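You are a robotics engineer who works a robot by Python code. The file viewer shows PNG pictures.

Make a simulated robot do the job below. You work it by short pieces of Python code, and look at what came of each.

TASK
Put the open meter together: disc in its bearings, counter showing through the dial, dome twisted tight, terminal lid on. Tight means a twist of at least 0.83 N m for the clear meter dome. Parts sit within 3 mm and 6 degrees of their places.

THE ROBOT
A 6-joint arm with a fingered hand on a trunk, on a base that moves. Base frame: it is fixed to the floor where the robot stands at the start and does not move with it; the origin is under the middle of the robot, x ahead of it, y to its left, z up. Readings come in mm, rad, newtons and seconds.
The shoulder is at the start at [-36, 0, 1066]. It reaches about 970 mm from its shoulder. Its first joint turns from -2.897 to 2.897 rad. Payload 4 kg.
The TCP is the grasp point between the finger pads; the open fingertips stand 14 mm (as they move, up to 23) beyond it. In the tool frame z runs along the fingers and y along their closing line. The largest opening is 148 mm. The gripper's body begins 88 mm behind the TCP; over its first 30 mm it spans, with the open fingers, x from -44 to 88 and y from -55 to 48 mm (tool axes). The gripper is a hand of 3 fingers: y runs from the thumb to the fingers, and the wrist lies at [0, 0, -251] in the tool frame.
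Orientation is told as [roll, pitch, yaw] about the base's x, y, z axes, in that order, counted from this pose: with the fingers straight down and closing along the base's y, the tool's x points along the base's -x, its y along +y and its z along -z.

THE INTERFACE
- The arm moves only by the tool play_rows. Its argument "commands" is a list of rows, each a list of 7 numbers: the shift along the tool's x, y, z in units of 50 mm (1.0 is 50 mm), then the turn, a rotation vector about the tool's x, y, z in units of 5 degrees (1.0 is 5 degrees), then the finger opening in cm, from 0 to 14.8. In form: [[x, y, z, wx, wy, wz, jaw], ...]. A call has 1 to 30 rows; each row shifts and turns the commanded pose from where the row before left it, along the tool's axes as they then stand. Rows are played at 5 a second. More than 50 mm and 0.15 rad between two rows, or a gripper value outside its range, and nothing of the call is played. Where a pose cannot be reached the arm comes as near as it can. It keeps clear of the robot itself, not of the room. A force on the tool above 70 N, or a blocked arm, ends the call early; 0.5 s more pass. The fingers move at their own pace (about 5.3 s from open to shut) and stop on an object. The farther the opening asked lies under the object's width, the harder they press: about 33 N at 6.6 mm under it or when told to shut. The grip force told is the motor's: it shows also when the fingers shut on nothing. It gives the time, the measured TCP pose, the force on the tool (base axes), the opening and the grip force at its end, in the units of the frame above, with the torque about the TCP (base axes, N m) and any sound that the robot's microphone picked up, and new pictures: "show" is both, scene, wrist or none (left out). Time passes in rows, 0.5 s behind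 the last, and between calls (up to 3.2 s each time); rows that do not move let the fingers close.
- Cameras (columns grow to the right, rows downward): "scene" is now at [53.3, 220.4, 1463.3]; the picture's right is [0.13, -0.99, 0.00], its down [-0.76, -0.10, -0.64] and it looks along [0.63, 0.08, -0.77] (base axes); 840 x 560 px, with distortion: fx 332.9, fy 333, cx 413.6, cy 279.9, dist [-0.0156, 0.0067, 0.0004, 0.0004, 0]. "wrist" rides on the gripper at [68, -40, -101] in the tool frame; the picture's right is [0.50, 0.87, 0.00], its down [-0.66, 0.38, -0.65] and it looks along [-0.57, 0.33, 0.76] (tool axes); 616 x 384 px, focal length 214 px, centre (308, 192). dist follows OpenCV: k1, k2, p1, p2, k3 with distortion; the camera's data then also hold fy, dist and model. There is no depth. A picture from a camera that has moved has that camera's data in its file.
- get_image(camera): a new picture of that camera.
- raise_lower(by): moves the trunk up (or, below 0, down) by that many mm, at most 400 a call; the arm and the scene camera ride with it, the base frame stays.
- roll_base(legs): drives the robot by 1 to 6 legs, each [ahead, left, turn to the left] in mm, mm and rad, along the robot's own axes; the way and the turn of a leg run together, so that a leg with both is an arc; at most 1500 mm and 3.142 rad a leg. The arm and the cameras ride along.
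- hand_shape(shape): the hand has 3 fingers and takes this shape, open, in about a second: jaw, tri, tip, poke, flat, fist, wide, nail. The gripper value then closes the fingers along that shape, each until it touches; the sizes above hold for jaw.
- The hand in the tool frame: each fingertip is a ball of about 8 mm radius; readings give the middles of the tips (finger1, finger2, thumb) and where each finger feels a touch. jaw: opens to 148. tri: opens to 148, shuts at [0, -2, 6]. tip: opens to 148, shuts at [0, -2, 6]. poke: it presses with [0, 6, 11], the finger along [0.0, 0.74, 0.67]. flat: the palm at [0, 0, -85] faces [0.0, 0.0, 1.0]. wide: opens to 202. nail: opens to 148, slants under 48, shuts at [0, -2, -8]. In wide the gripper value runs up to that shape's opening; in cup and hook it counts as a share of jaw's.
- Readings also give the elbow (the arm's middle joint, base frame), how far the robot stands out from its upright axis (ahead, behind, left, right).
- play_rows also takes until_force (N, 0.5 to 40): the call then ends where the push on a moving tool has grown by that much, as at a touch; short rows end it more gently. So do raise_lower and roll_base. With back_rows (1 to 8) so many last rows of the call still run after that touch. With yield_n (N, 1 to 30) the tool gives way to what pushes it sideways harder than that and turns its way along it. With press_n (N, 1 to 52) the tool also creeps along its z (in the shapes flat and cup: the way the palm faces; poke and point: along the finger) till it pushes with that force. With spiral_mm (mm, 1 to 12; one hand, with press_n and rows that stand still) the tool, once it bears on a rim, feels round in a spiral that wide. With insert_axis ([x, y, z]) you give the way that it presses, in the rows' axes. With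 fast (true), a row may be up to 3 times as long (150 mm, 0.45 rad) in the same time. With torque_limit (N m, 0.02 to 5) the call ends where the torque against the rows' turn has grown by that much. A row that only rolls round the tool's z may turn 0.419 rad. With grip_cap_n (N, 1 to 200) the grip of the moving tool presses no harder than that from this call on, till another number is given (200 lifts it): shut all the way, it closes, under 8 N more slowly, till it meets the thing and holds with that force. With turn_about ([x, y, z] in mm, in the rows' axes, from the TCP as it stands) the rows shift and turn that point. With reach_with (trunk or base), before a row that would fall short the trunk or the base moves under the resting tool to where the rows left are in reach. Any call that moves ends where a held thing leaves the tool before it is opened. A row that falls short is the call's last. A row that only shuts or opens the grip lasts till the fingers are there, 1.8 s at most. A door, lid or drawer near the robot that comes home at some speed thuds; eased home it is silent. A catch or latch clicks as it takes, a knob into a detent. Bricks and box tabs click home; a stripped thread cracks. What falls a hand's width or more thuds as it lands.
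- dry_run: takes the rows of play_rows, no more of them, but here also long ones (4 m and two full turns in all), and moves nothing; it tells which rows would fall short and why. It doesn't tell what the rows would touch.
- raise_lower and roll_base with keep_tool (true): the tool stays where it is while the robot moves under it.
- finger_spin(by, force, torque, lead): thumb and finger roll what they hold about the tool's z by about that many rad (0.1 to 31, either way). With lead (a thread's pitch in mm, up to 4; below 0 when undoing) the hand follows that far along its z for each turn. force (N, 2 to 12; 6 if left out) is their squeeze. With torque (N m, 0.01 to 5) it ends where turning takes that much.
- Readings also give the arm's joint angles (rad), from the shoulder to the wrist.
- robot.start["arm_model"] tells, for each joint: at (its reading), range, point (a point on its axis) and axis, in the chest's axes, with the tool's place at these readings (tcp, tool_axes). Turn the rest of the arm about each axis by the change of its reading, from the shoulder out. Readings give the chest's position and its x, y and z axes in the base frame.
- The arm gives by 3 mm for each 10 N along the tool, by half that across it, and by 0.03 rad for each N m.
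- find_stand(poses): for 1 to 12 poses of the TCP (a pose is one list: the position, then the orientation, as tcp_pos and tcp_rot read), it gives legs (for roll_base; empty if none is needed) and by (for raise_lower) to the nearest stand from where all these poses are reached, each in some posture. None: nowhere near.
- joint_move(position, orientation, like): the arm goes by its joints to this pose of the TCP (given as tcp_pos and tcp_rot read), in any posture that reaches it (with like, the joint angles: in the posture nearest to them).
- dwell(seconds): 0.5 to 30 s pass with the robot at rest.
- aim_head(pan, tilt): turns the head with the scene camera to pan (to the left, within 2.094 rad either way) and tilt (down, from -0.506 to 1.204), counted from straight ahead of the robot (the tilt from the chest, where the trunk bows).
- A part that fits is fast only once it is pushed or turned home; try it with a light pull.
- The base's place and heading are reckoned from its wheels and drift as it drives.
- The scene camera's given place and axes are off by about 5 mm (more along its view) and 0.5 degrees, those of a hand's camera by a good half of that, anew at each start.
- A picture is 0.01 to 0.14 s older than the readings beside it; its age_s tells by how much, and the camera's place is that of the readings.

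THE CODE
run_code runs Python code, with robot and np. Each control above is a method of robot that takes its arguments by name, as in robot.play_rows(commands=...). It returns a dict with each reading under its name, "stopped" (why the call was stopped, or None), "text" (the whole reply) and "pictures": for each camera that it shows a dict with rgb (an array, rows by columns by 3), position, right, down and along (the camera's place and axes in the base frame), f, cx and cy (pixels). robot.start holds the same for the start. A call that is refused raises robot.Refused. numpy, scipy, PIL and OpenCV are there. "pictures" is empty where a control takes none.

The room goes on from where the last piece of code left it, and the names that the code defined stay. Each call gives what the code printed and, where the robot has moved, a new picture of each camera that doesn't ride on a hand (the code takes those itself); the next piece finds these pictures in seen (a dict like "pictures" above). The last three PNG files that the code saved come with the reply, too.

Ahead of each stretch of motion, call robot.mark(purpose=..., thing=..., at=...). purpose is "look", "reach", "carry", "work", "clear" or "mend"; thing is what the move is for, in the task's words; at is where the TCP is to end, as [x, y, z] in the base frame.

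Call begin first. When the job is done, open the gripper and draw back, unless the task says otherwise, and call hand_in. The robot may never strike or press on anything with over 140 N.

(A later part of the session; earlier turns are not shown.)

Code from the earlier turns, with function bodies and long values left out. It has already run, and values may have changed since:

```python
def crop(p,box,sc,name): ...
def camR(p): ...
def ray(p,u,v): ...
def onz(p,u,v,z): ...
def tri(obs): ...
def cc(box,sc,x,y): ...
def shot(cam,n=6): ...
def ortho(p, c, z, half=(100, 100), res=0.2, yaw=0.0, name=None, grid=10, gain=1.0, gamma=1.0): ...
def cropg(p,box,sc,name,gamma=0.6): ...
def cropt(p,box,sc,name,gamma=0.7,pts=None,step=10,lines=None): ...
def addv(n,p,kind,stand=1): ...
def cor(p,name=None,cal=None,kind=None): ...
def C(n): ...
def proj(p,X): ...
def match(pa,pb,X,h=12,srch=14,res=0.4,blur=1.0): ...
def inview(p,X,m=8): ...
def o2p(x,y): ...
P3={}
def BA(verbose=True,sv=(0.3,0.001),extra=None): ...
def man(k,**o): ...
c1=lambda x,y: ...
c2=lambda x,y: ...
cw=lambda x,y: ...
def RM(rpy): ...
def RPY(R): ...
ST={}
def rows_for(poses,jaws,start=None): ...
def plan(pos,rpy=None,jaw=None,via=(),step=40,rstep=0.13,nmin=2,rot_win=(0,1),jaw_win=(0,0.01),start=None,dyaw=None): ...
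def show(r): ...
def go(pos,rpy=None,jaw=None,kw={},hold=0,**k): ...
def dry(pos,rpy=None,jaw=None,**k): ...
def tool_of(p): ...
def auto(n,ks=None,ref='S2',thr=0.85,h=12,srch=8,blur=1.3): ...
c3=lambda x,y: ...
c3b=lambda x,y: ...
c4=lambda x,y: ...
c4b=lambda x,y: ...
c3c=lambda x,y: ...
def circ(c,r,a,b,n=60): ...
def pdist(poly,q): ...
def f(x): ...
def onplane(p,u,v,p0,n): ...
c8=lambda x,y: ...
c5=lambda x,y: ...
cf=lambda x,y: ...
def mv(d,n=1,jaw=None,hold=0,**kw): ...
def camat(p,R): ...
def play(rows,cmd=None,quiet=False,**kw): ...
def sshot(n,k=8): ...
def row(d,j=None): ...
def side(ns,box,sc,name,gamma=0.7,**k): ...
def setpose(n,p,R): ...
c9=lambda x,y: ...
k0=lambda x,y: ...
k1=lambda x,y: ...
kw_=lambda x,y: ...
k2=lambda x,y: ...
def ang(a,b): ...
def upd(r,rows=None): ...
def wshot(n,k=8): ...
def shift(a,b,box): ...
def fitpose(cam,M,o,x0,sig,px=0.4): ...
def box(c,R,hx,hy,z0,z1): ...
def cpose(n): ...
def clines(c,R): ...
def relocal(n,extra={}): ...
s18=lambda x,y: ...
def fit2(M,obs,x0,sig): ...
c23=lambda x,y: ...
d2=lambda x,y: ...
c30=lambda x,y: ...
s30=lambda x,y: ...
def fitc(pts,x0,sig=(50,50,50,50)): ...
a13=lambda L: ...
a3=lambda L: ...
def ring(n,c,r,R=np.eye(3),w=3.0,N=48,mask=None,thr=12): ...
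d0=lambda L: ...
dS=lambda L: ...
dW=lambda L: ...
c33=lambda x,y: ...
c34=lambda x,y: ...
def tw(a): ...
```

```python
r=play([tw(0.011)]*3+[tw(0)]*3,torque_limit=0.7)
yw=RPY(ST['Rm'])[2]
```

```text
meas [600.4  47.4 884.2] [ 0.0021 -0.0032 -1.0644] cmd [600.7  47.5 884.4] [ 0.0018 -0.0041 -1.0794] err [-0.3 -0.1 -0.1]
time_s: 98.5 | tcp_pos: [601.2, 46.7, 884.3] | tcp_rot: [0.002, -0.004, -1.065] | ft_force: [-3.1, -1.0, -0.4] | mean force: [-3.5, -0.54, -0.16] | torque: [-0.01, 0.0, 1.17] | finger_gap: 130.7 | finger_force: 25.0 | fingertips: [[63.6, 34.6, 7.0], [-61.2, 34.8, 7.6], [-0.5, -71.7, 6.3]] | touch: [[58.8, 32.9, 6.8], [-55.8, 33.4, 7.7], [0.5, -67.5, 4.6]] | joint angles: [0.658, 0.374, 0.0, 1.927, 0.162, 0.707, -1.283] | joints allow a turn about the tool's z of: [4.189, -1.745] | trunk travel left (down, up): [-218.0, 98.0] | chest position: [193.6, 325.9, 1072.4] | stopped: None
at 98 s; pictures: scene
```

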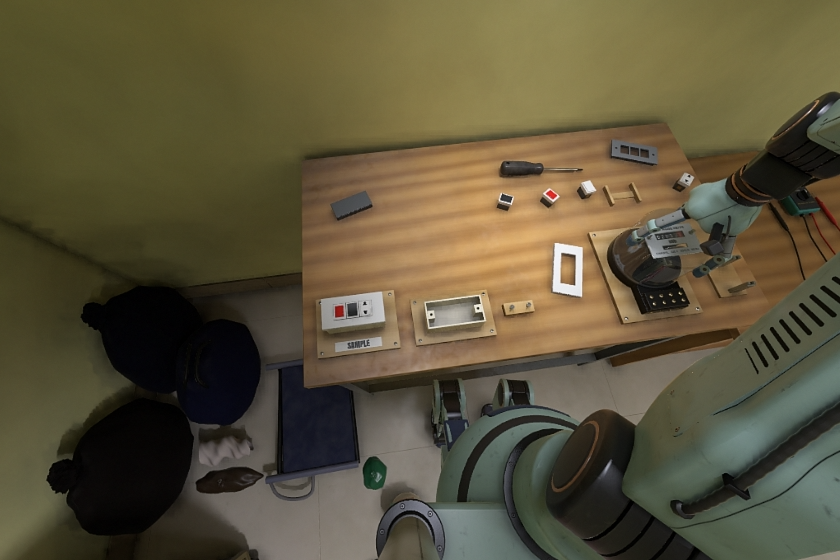

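```python
rw=row([-0.2,0,0.9]); rw[5]=float(np.degrees(-0.017)/5)
r=play([rw]*3+[tw(0)]*2)
```

```text
meas [599.4  48.1 885.2] [ 0.0021 -0.0032 -1.0417] cmd [599.9  47.4 887. ] [ 0.0016 -0.0042 -1.0284] err [-0.5  0.6 -1.7]
time_s: 100.0 | tcp_pos: [599.5, 47.9, 885.7] | tcp_rot: [0.001, -0.004, -1.043] | ft_force: [0.3, 1.7, -4.0] | mean force: [0.02, 3.34, -5.53] | torque: [-0.03, -0.01, 0.54] | finger_gap: 131.0 | finger_force: 25.5 | fingertips: [[61.0, 36.6, 6.7], [-62.1, 35.3, 7.5], [-0.4, -71.3, 7.1]] | touch: [[56.7, 35.7, 6.9], [-58.1, 33.2, 6.9], [1.2, -66.4, 5.0]] | joint angles: [0.66, 0.37, 0.0, 1.932, 0.164, 0.707, -1.309] | joints allow a turn about the tool's z of: [4.189, -1.571] | trunk travel left (down, up): [-218.0, 98.0] | chest position: [194.1, 326.1, 1072.4] | stopped: None
at 100 s; pictures: scene
```

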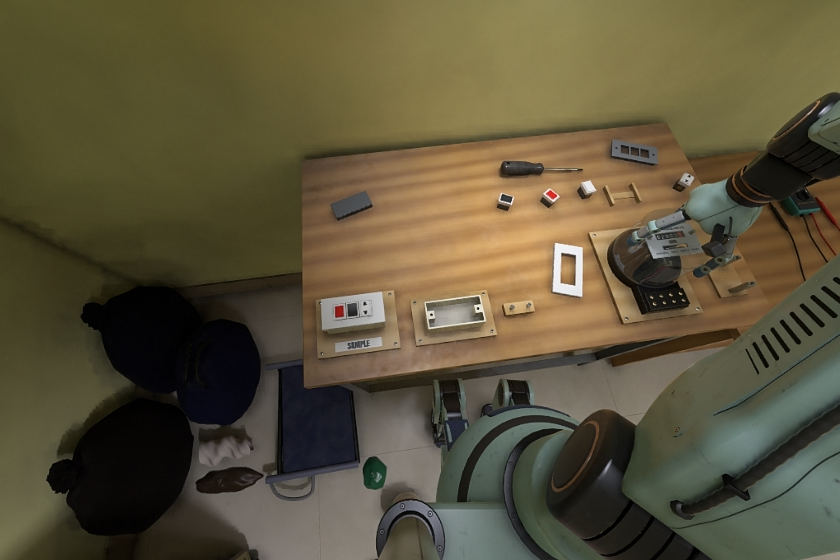

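```python
LC=(P3['lBL']+P3['lBR']+P3['lFL']+P3['lFR'])/4; d=P3['lBL']+P3['lFL']-P3['lBR']-P3['lFR']; LY=np.arctan2(-d[0],d[1]); LU=np.array([np.cos(LY),np.sin(LY),0]); print(LC,LY)
Gl=LC-29.5*LU; Gl[2]=795
robot.mark(purpose='clear',thing='dome',at=[600,48,925])
play([row([0,0,0],14.8)]+[row([0,0,4],14.8),row([0,0,10],14.8),row([0,0,14],14.8),row([0,0,12],14.8)])
wshot('W38'); sshot('S38')
robot.mark(purpose='reach',thing='terminal lid',at=Gl.round().tolist())
go(Gl+[0,0,27],[0,0,LY-np.pi/2],11.8,via=[[612,110,950],[655,330,945],[708,615,868]],step=45,jaw_win=(0.2,0.4))
wshot('W39'); sshot('S39')
cropt(C('S38'),(590,170,750,320),8,'a.png',gamma=.6)
cropt(C('W38'),(190,0,430,220),5.5,'b.png',gamma=.6,step=20)
cropt(C('W39'),(170,40,470,260),5,'c.png',gamma=.6,step=20,pts=[P3[k] for k in['lBL','lBR','lFL','lFR']])
```

```text
[742.35367855 676.74934296 792.03356552] 0.44900130712614833
meas [600.9  48.2 927.8] [ 0.0029 -0.0033 -1.0502] cmd [599.7  47.7 926.4] [ 0.0016 -0.0042 -1.0284] err [1.1 0.6 1.4]
time_s: 102.9 | tcp_pos: [600.8, 49.3, 927.7] | tcp_rot: [0.004, -0.003, -1.05] | ft_force: [0.9, 0.1, -0.2] | torque: [-0.01, 0.0, 0.01] | finger_gap: 146.7 | finger_force: 0.0 | fingertips: [[70.8, 41.4, 6.3], [-71.5, 40.7, 6.0], [-0.6, -82.1, 6.0]] | joint angles: [0.667, 0.298, 0.0, 1.899, 0.148, 0.81, -1.283] | joints allow a turn about the tool's z of: [4.189, -1.745] | trunk travel left (down, up): [-218.0, 98.0] | chest position: [194.0, 326.0, 1072.4] | stopped: None
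18 rows
meas [715.5 664.1 822.7] [-0.0053  0.0009 -1.1237] cmd [715.8 663.9 822. ] [ 0.      0.     -1.1218] err [-0.3  0.2  0.7]
time_s: 106.9 | tcp_pos: [715.6, 664.6, 822.7] | tcp_rot: [-0.005, 0.003, -1.123] | ft_force: [0.9, 0.2, -0.2] | torque: [0.0, -0.03, -0.01] | finger_gap: 116.8 | finger_force: 0.0 | fingertips: [[57.4, 34.1, 6.2], [-58.3, 32.7, 5.5], [0.4, -66.6, 4.9]] | joint angles: [-0.611, 0.747, 0.0, 1.405, -0.131, 0.857, 0.243] | joints allow a turn about the tool's z of: [2.618, -3.142] | trunk travel left (down, up): [-218.0, 98.0] | chest position: [193.9, 326.0, 1072.4] | stopped: None
at 107 s; pictures: scene, a.png, b.png, c.png
```

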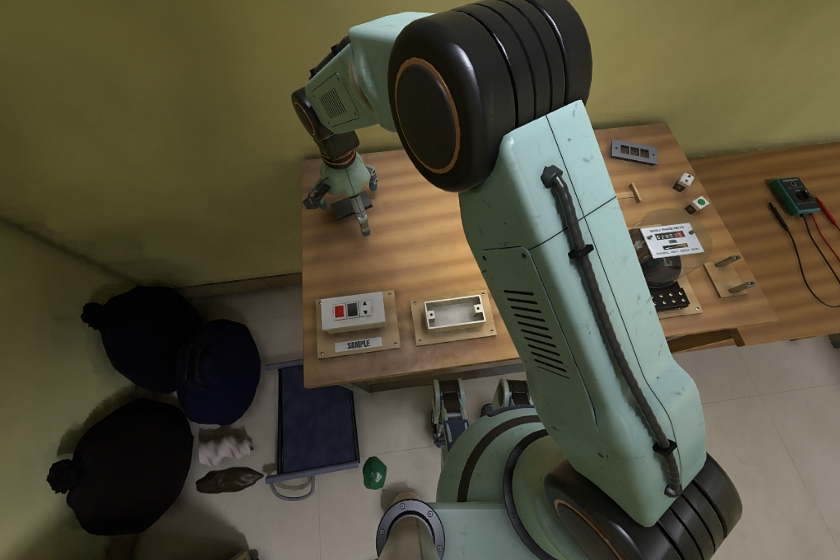

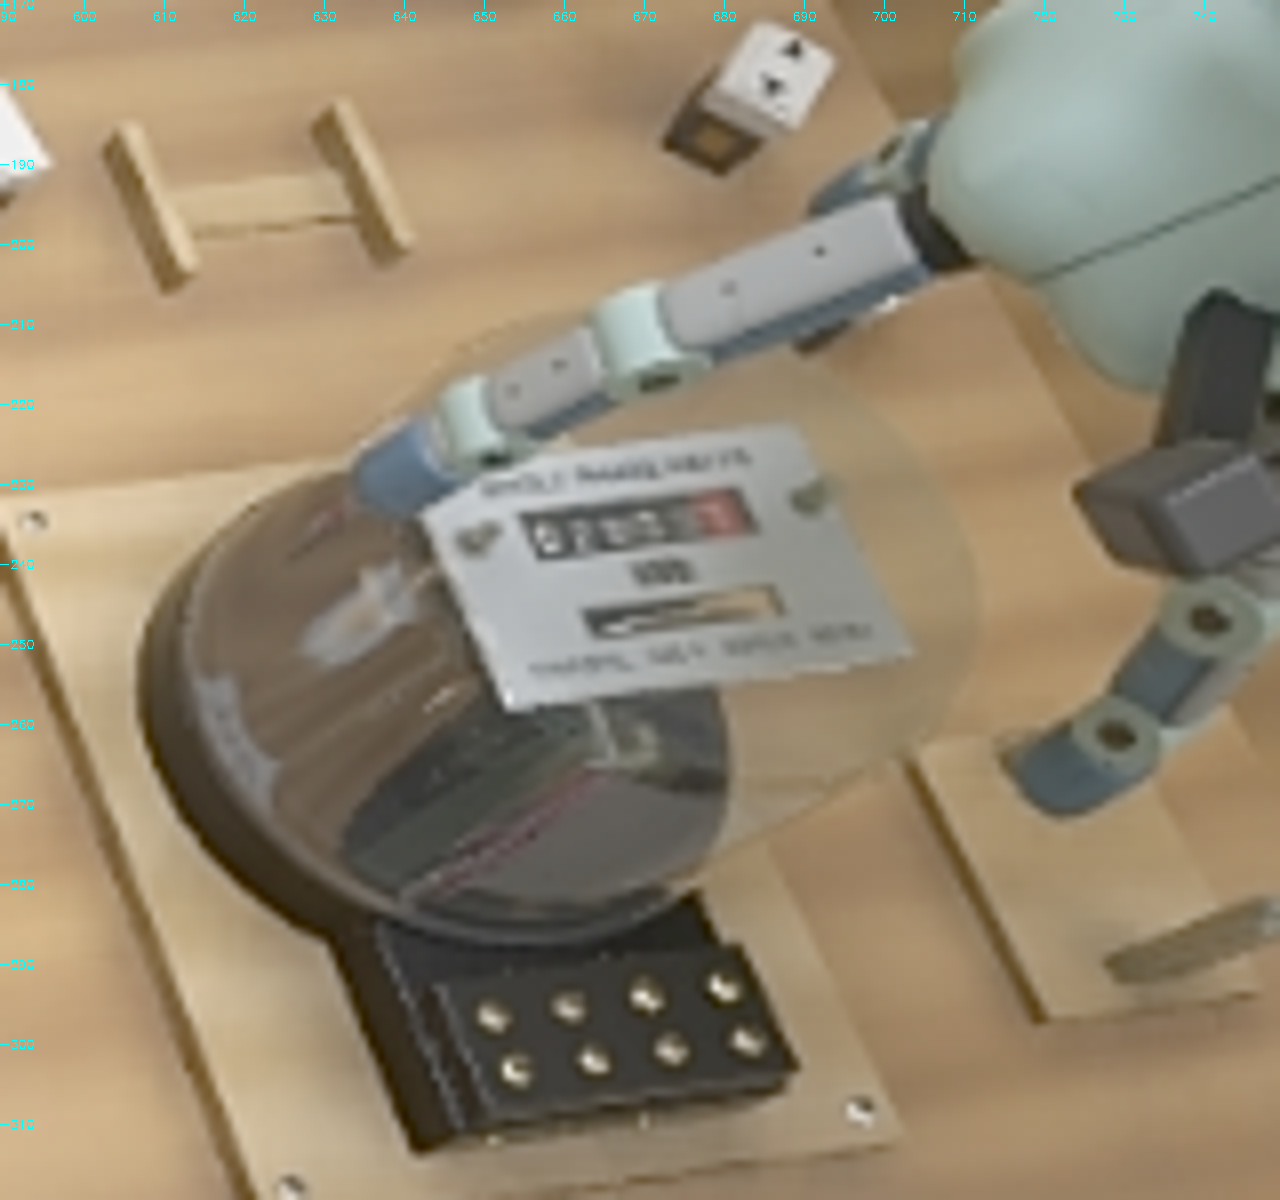

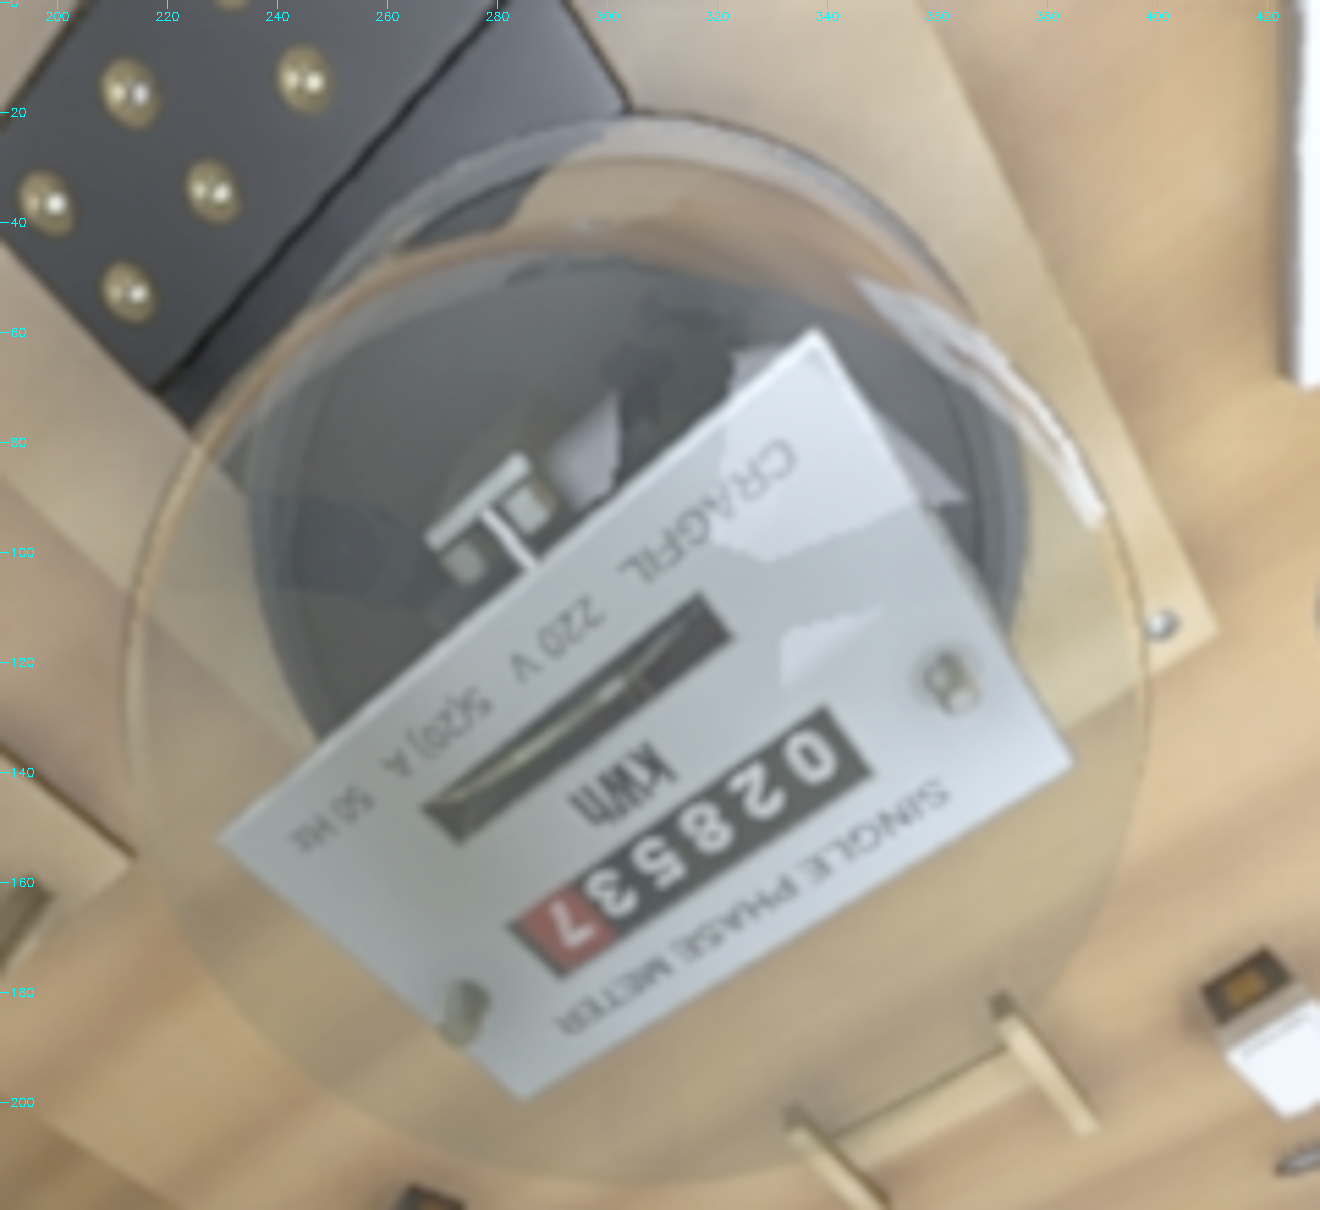

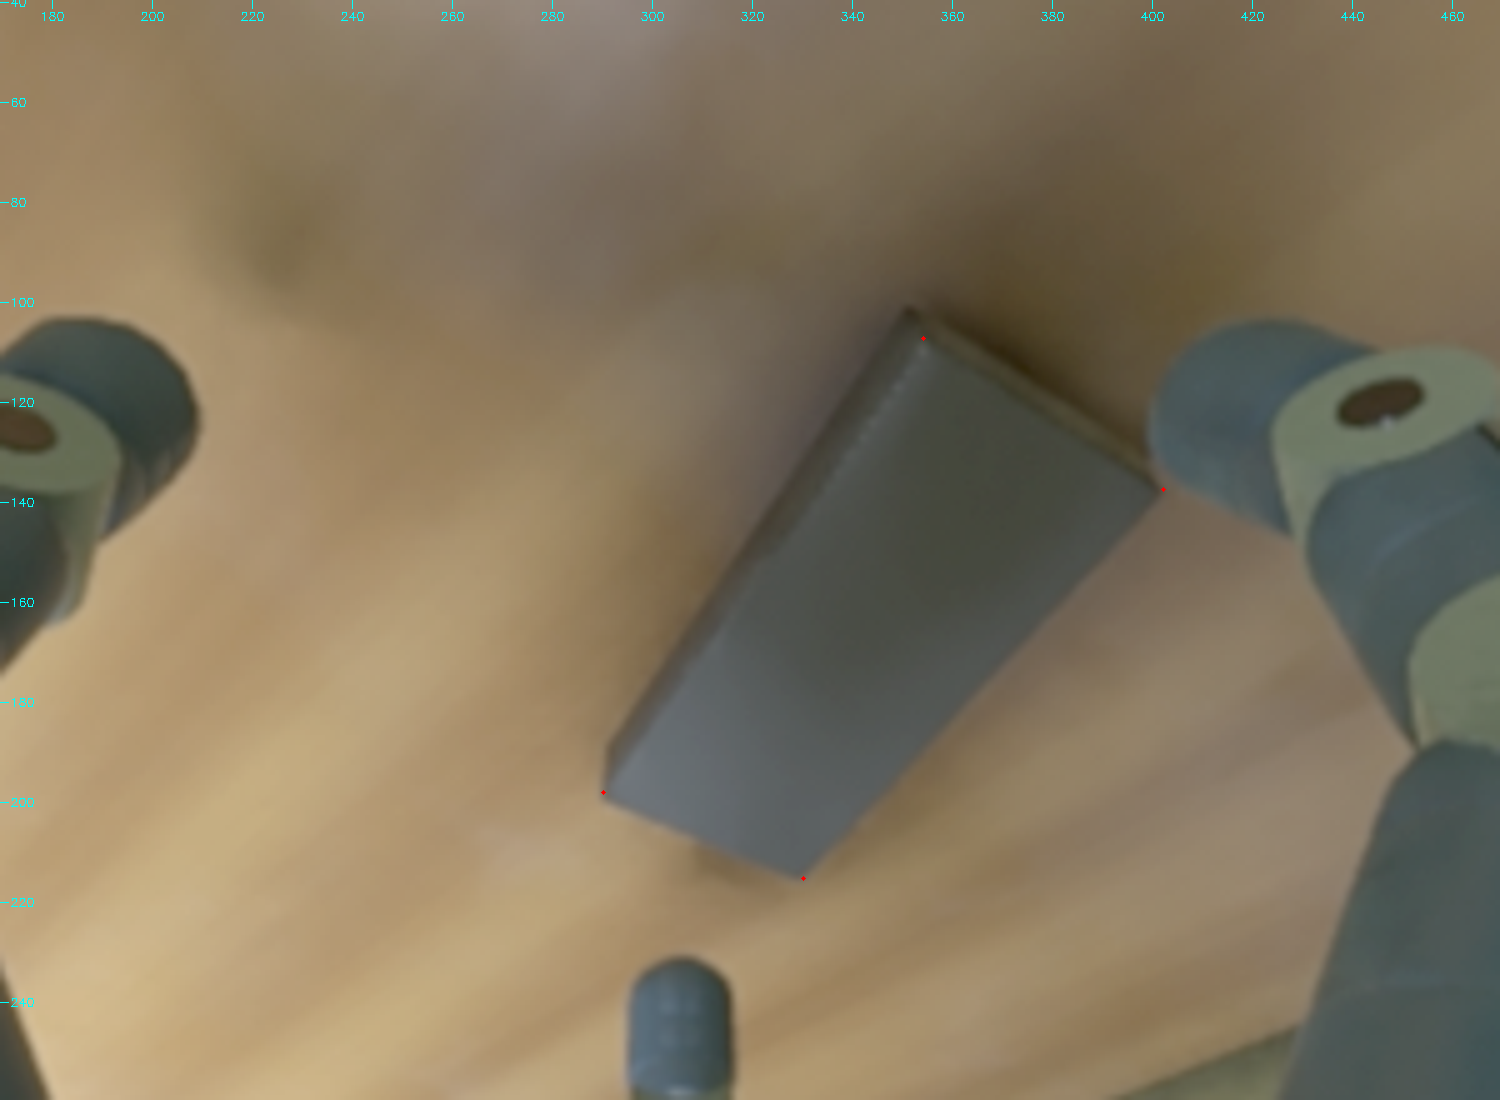

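```python
c39=lambda x,y:cc((170,40),5,x,y)
LM=dict(lFL=[-20,43.3,0],lBL=[20,43.3,0],lBR=[20,-43.3,0],lFR=[-20,-43.3,0],bFL=[-20,43.3,-12.5],bFR=[-20,-43.3,-12.5])
o39={k:c39(*a) for k,a in dict(lFL=(925,342),lBL=(1163,491),lBR=(802,882),lFR=(601,798),bFL=(908,306),bFR=(608,743)).items()}
x39=fitpose(C('W39'),LM,o39,[*LC,0,0,LY],[5,5,1,1e-4,1e-4,.1])
Gl=x39[:3]-28.5*LU; Gl[2]=794.6
rows,_=plan(Gl,[0.003,0,LY-np.pi/2],11.4,step=7)
r=play(rows,until_force=2.5)
r=play([[0,0,0,0,0,0,7.0]]*3,grip_cap_n=22)
wshot('W40')
cropt(C('W40'),(170,40,470,260),5,'c.png',gamma=.6,step=20,pts=[P3[k] for k in['lBL','lBR','lFL','lFR']])
```

```text
[742.44 676.63 792.68] [ 0.     -0.      0.4483] res [-0.1 -0.3  0.   0.3 -0.1 -0.7  0.2 -0.4  0.2  0.1 -0.2  1. ]
meas [717.6 663.5 795.3] [-0.0023 -0.0012 -1.125 ] cmd [716.8 664.3 794.6] [ 0.003   0.     -1.1218] err [ 0.8 -0.8  0.7]
time_s: 109.2 | tcp_pos: [717.4, 664.2, 794.5] | tcp_rot: [-0.002, -0.002, -1.125] | ft_force: [-0.5, 1.6, 0.6] | torque: [-0.01, -0.02, -0.01] | finger_gap: 112.3 | finger_force: 0.0 | fingertips: [[55.9, 31.5, 6.6], [-56.0, 32.0, 6.4], [0.4, -64.8, 5.3]] | touch: [-, [-58.8, 34.5, 13.2], -] | joint angles: [-0.602, 0.794, 0.0, 1.4, -0.136, 0.812, 0.243] | joints allow a turn about the tool's z of: [2.618, -3.142] | trunk travel left (down, up): [-218.0, 98.0] | chest position: [193.8, 326.0, 1072.4] | stopped in row 7: the force on the tool changed by as much as was asked; the commanded pose now lies on the row's line, as far along as the tool got | stopped: stopped in row 7: the force on the tool changed by as much as was asked; the commanded pose now lies on the row's line, as far along as the tool got
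meas [717.8 663.8 796.3] [-0.0013 -0.0007 -1.1236] cmd [717.6 663.5 795.3] [ 0.003   0.     -1.1218] err [0.2 0.3 0.9]
time_s: 111.7 | tcp_pos: [718.3, 663.7, 796.5] | tcp_rot: [-0.002, -0.001, -1.124] | ft_force: [-0.5, -0.3, 2.4] | mean force: [-0.1, -0.06, 1.55] | torque: [0.01, -0.06, 0.01] | finger_gap: 81.4 | finger_force: 0.1 | fingertips: [[48.5, 22.9, 6.1], [-48.6, 22.6, 6.2], [0.7, -42.8, 6.1]] | touch: [[45.2, 22.4, 6.8], [-44.1, 22.4, 6.7], -] | joint angles: [-0.602, 0.791, 0.0, 1.403, -0.133, 0.81, 0.241] | joints allow a turn about the tool's z of: [2.618, -3.142] | trunk travel left (down, up): [-218.0, 98.0] | chest position: [193.7, 325.8, 1072.4] | stopped: None
at 113 s; pictures: scene, c.png
```

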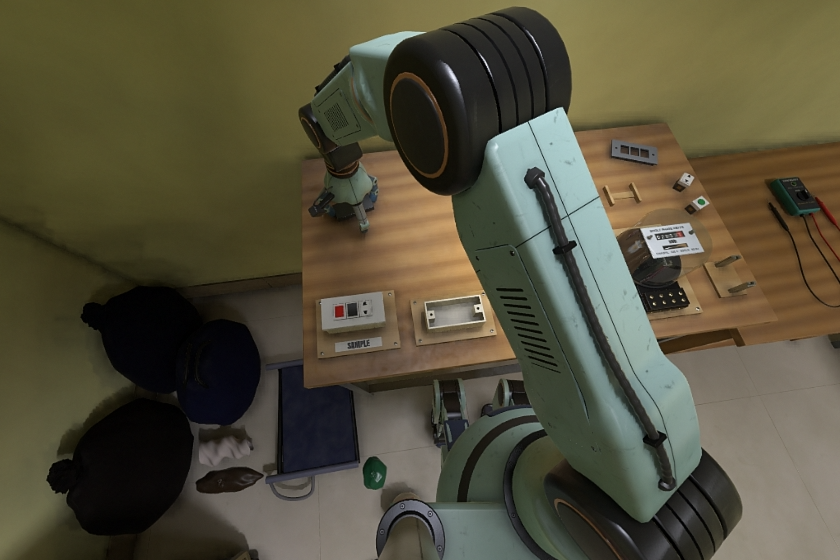

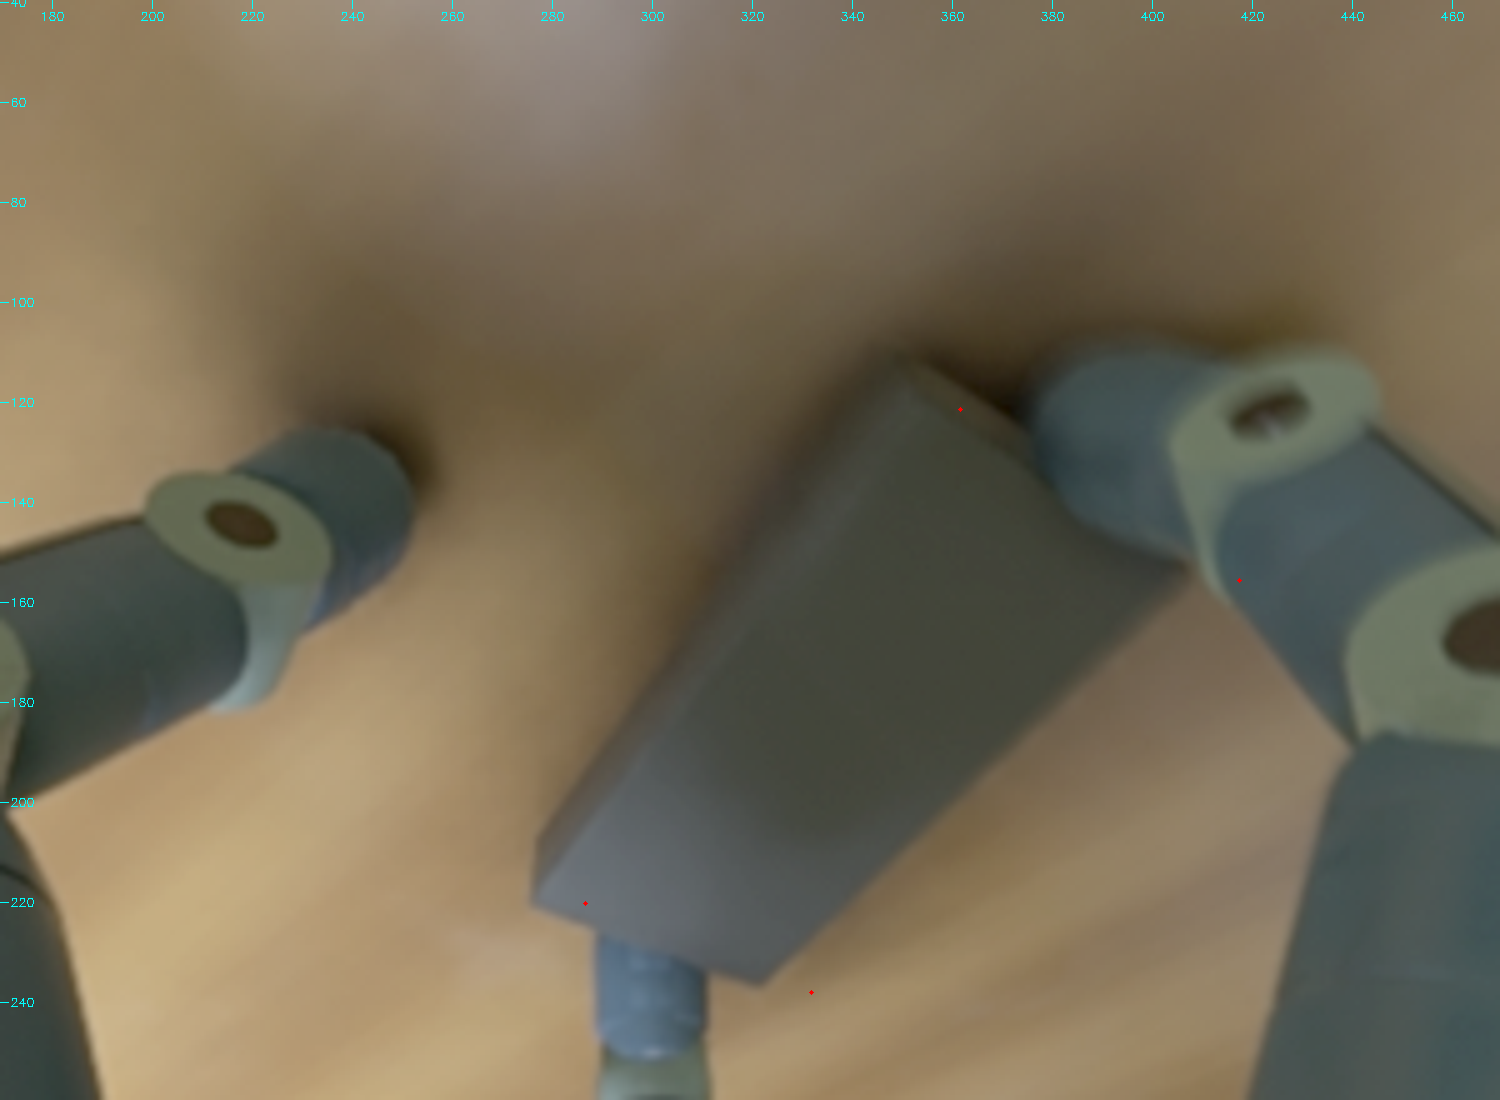

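```python
r=robot.dwell(seconds=0.5); show(r); upd(r)
wshot('W40')
cropt(C('W40'),(170,40,470,260),5,'c.png',gamma=.6,step=20,pts=[P3[k] for k in['lBL','lBR','lFL','lFR']])
```

```text
time_s: 115.4 | tcp_pos: [718.5, 663.8, 796.4] | tcp_rot: [-0.004, 0.001, -1.127] | ft_force: [-0.4, -0.8, 2.0] | mean force: [-0.53, -0.15, 1.86] | torque: [0.07, 0.0, 0.04] | finger_gap: 84.0 | finger_force: 0.1 | fingertips: [[49.7, 26.2, 5.6], [-47.3, 30.6, 6.0], [0.7, -42.8, 6.1]] | touch: [[45.3, 27.3, 5.5], [-42.9, 30.5, 6.4], -] | joint angles: [-0.602, 0.792, 0.0, 1.403, -0.133, 0.81, 0.239] | trunk travel left (down, up): [-218.0, 98.0] | chest position: [193.8, 325.9, 1072.4] | stopped: None
meas [718.1 663.9 796.1] [-0.0023  0.0006 -1.1251] cmd [717.7 663.6 795.8] [ 0.003   0.     -1.1218] err [0.4 0.2 0.3]
at 117 s; pictures: scene, c.png
```

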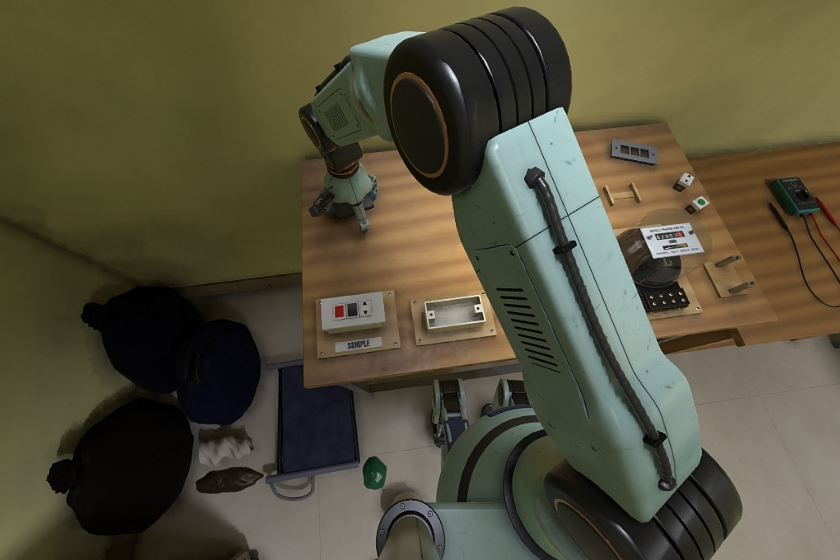

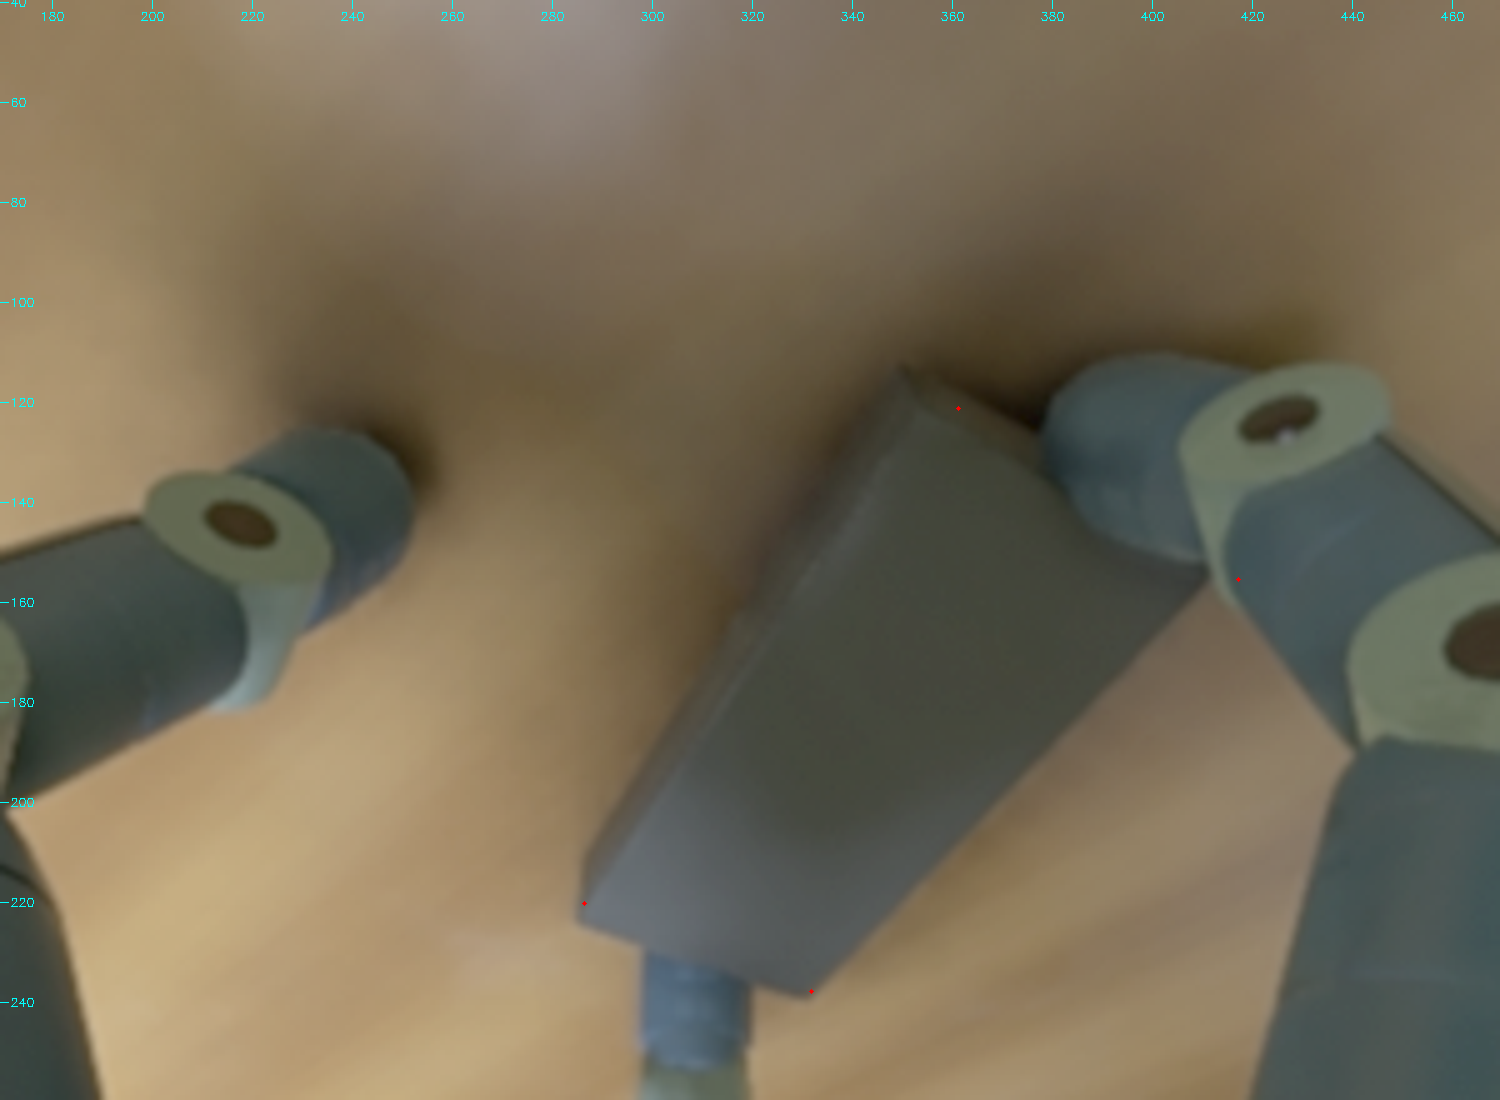

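```python
for i in range(3):
    r=robot.dwell(seconds=0.5); print(r['time_s'],r['finger_gap'],r['finger_force'],r['fingertips'],r.get('touch'),r['mean force'])
upd(r)
ims=[robot.get_image(camera='wrist')['pictures']['wrist']['rgb'].astype(float) for i in range(4)]
print([np.abs(a-ims[0])[100:250,280:440].mean().round(2) for a in ims])
wshot('W40')
cropt(C('W40'),(170,40,470,260),5,'c.png',gamma=.6,step=20,pts=[P3[k] for k in['lBL','lBR','lFL','lFR']])
```

```text
119.2 82.9 0.2 [[50.2, 19.2, 6.0], [-44.6, 34.6, 6.1], [0.7, -42.8, 6.1]] [[46.2, 19.7, 6.7], [-41.2, 32.9, 6.8], None] [0.32, 0.73, 1.98]
119.8 81.5 0.0 [[47.9, 18.8, 6.0], [-47.4, 29.2, 5.7], [0.7, -42.8, 6.1]] [[43.1, 19.8, 7.2], [-43.7, 27.9, 6.2], None] [-0.3, 0.86, 2.25]
120.4 80.9 0.1 [[39.1, 42.5, 3.8], [-51.7, 11.1, 4.8], [0.7, -42.8, 6.1]] [[35.2, 42.2, 3.6], [-47.4, 12.2, 4.7], None] [0.01, 0.5, 2.33]
meas [717.9 663.4 795.1] [-0.0021 -0.0007 -1.1234] cmd [717.8 663.7 795.9] [ 0.003   0.     -1.1218] err [ 0.1 -0.3 -0.8]
[np.float64(0.0), np.float64(4.35), np.float64(4.54), np.float64(3.3)]
at 122 s; pictures: scene, c.png
```

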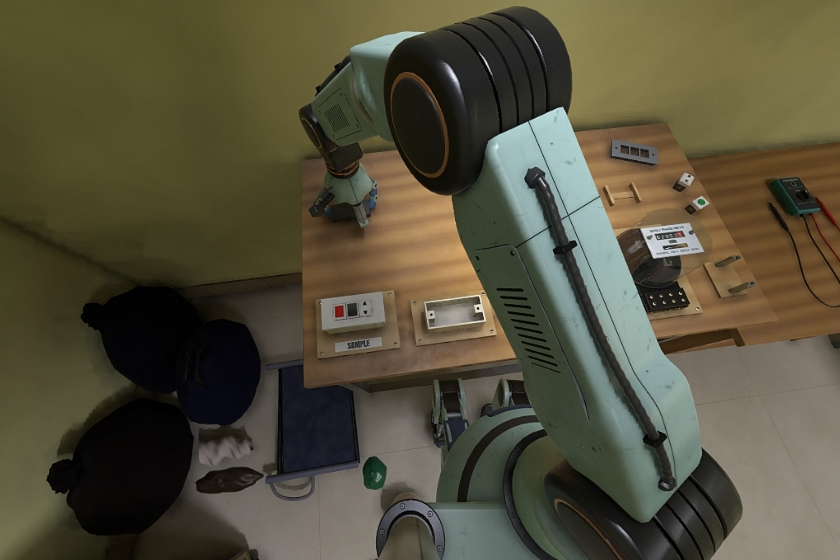

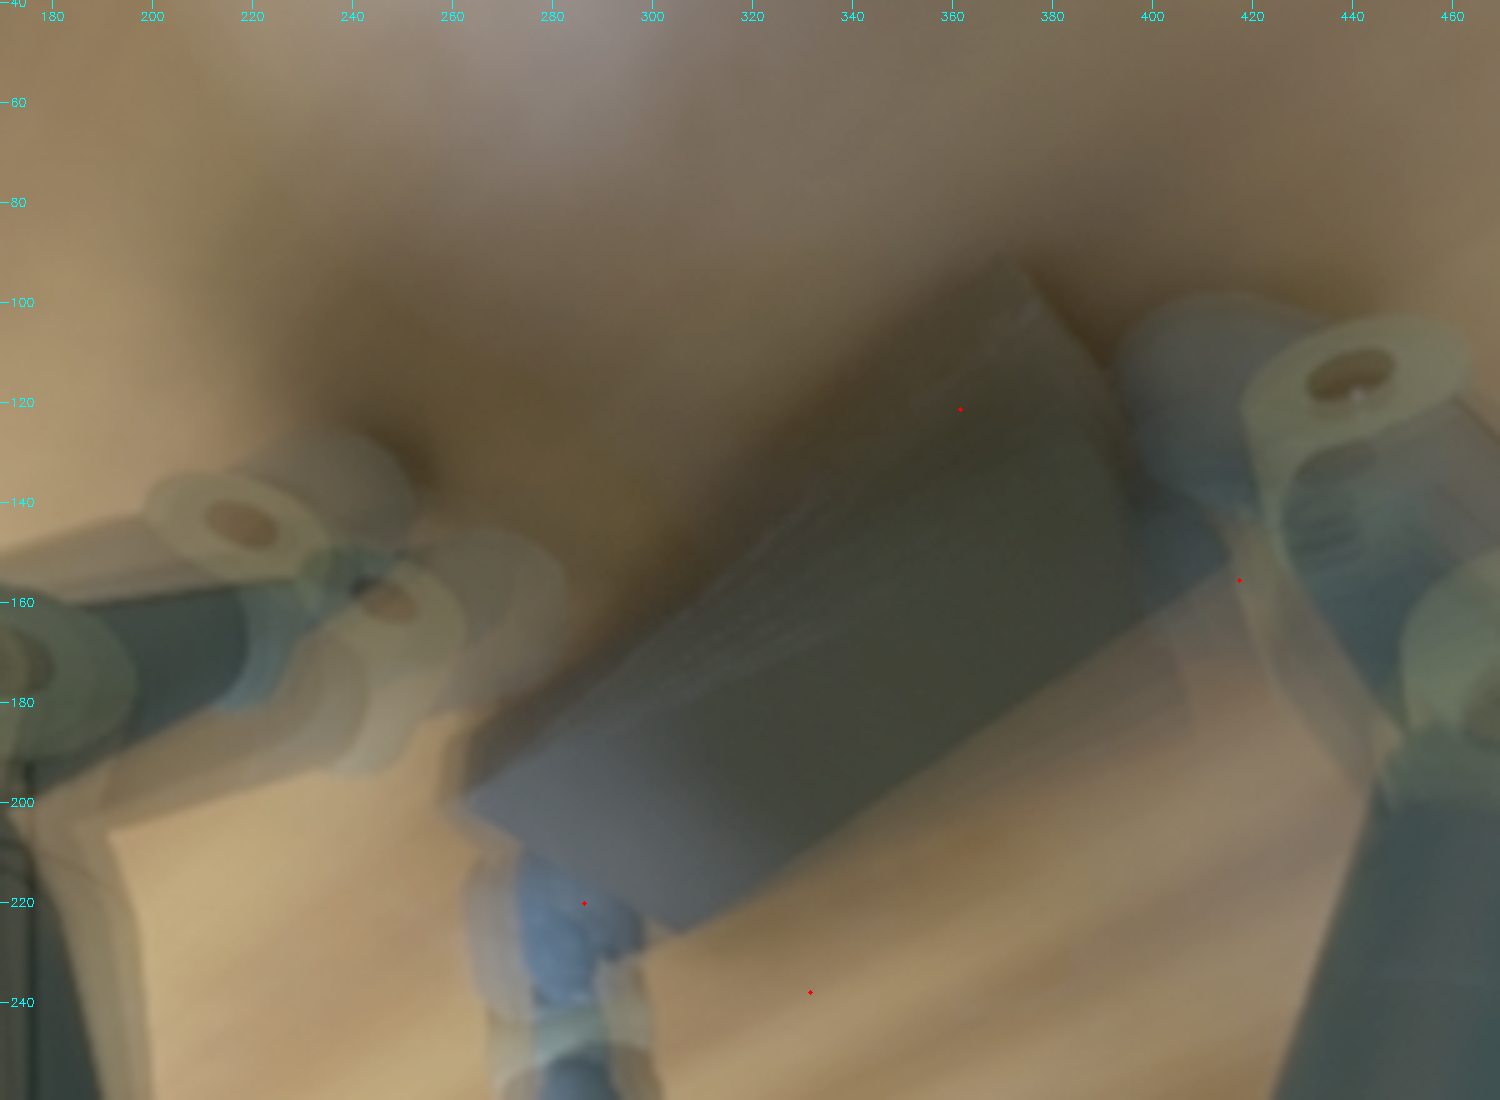

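```python
robot.mark(purpose='mend',thing='terminal lid',at=[718,664,820])
q=robot.get_image(camera='wrist')['pictures']['wrist']; cropt(q,(170,40,470,260),4,'a.png',gamma=.6,step=20)
r=play([[0,0,0,0,0,0,13.0]])
wshot('W41')
cropt(C('W41'),(170,40,470,260),5,'c.png',gamma=.6,step=20,pts=[P3[k] for k in['lBL','lBR','lFL','lFR']])
```

```text
meas [717.9 664.2 794.2] [-0.0007 -0.0002 -1.1243] cmd [717.9 663.6 795.7] [ 0.003   0.     -1.1218] err [ 0.   0.5 -1.5]
time_s: 122.9 | tcp_pos: [717.3, 663.9, 794.9] | tcp_rot: [0.0, 0.001, -1.125] | ft_force: [-0.1, -1.1, 0.3] | mean force: [-0.29, -0.22, 1.82] | torque: [0.0, 0.0, -0.01] | finger_gap: 132.8 | finger_force: 0.1 | fingertips: [[65.5, 37.3, 7.3], [-62.9, 36.8, 5.8], [-0.3, -74.2, 6.3]] | joint angles: [-0.602, 0.794, 0.0, 1.401, -0.136, 0.808, 0.241] | joints allow a turn about the tool's z of: [2.618, -3.142] | trunk travel left (down, up): [-218.0, 98.0] | chest position: [193.9, 326.0, 1072.4] | stopped: None
at 123 s; pictures: scene, a.png, c.png
```

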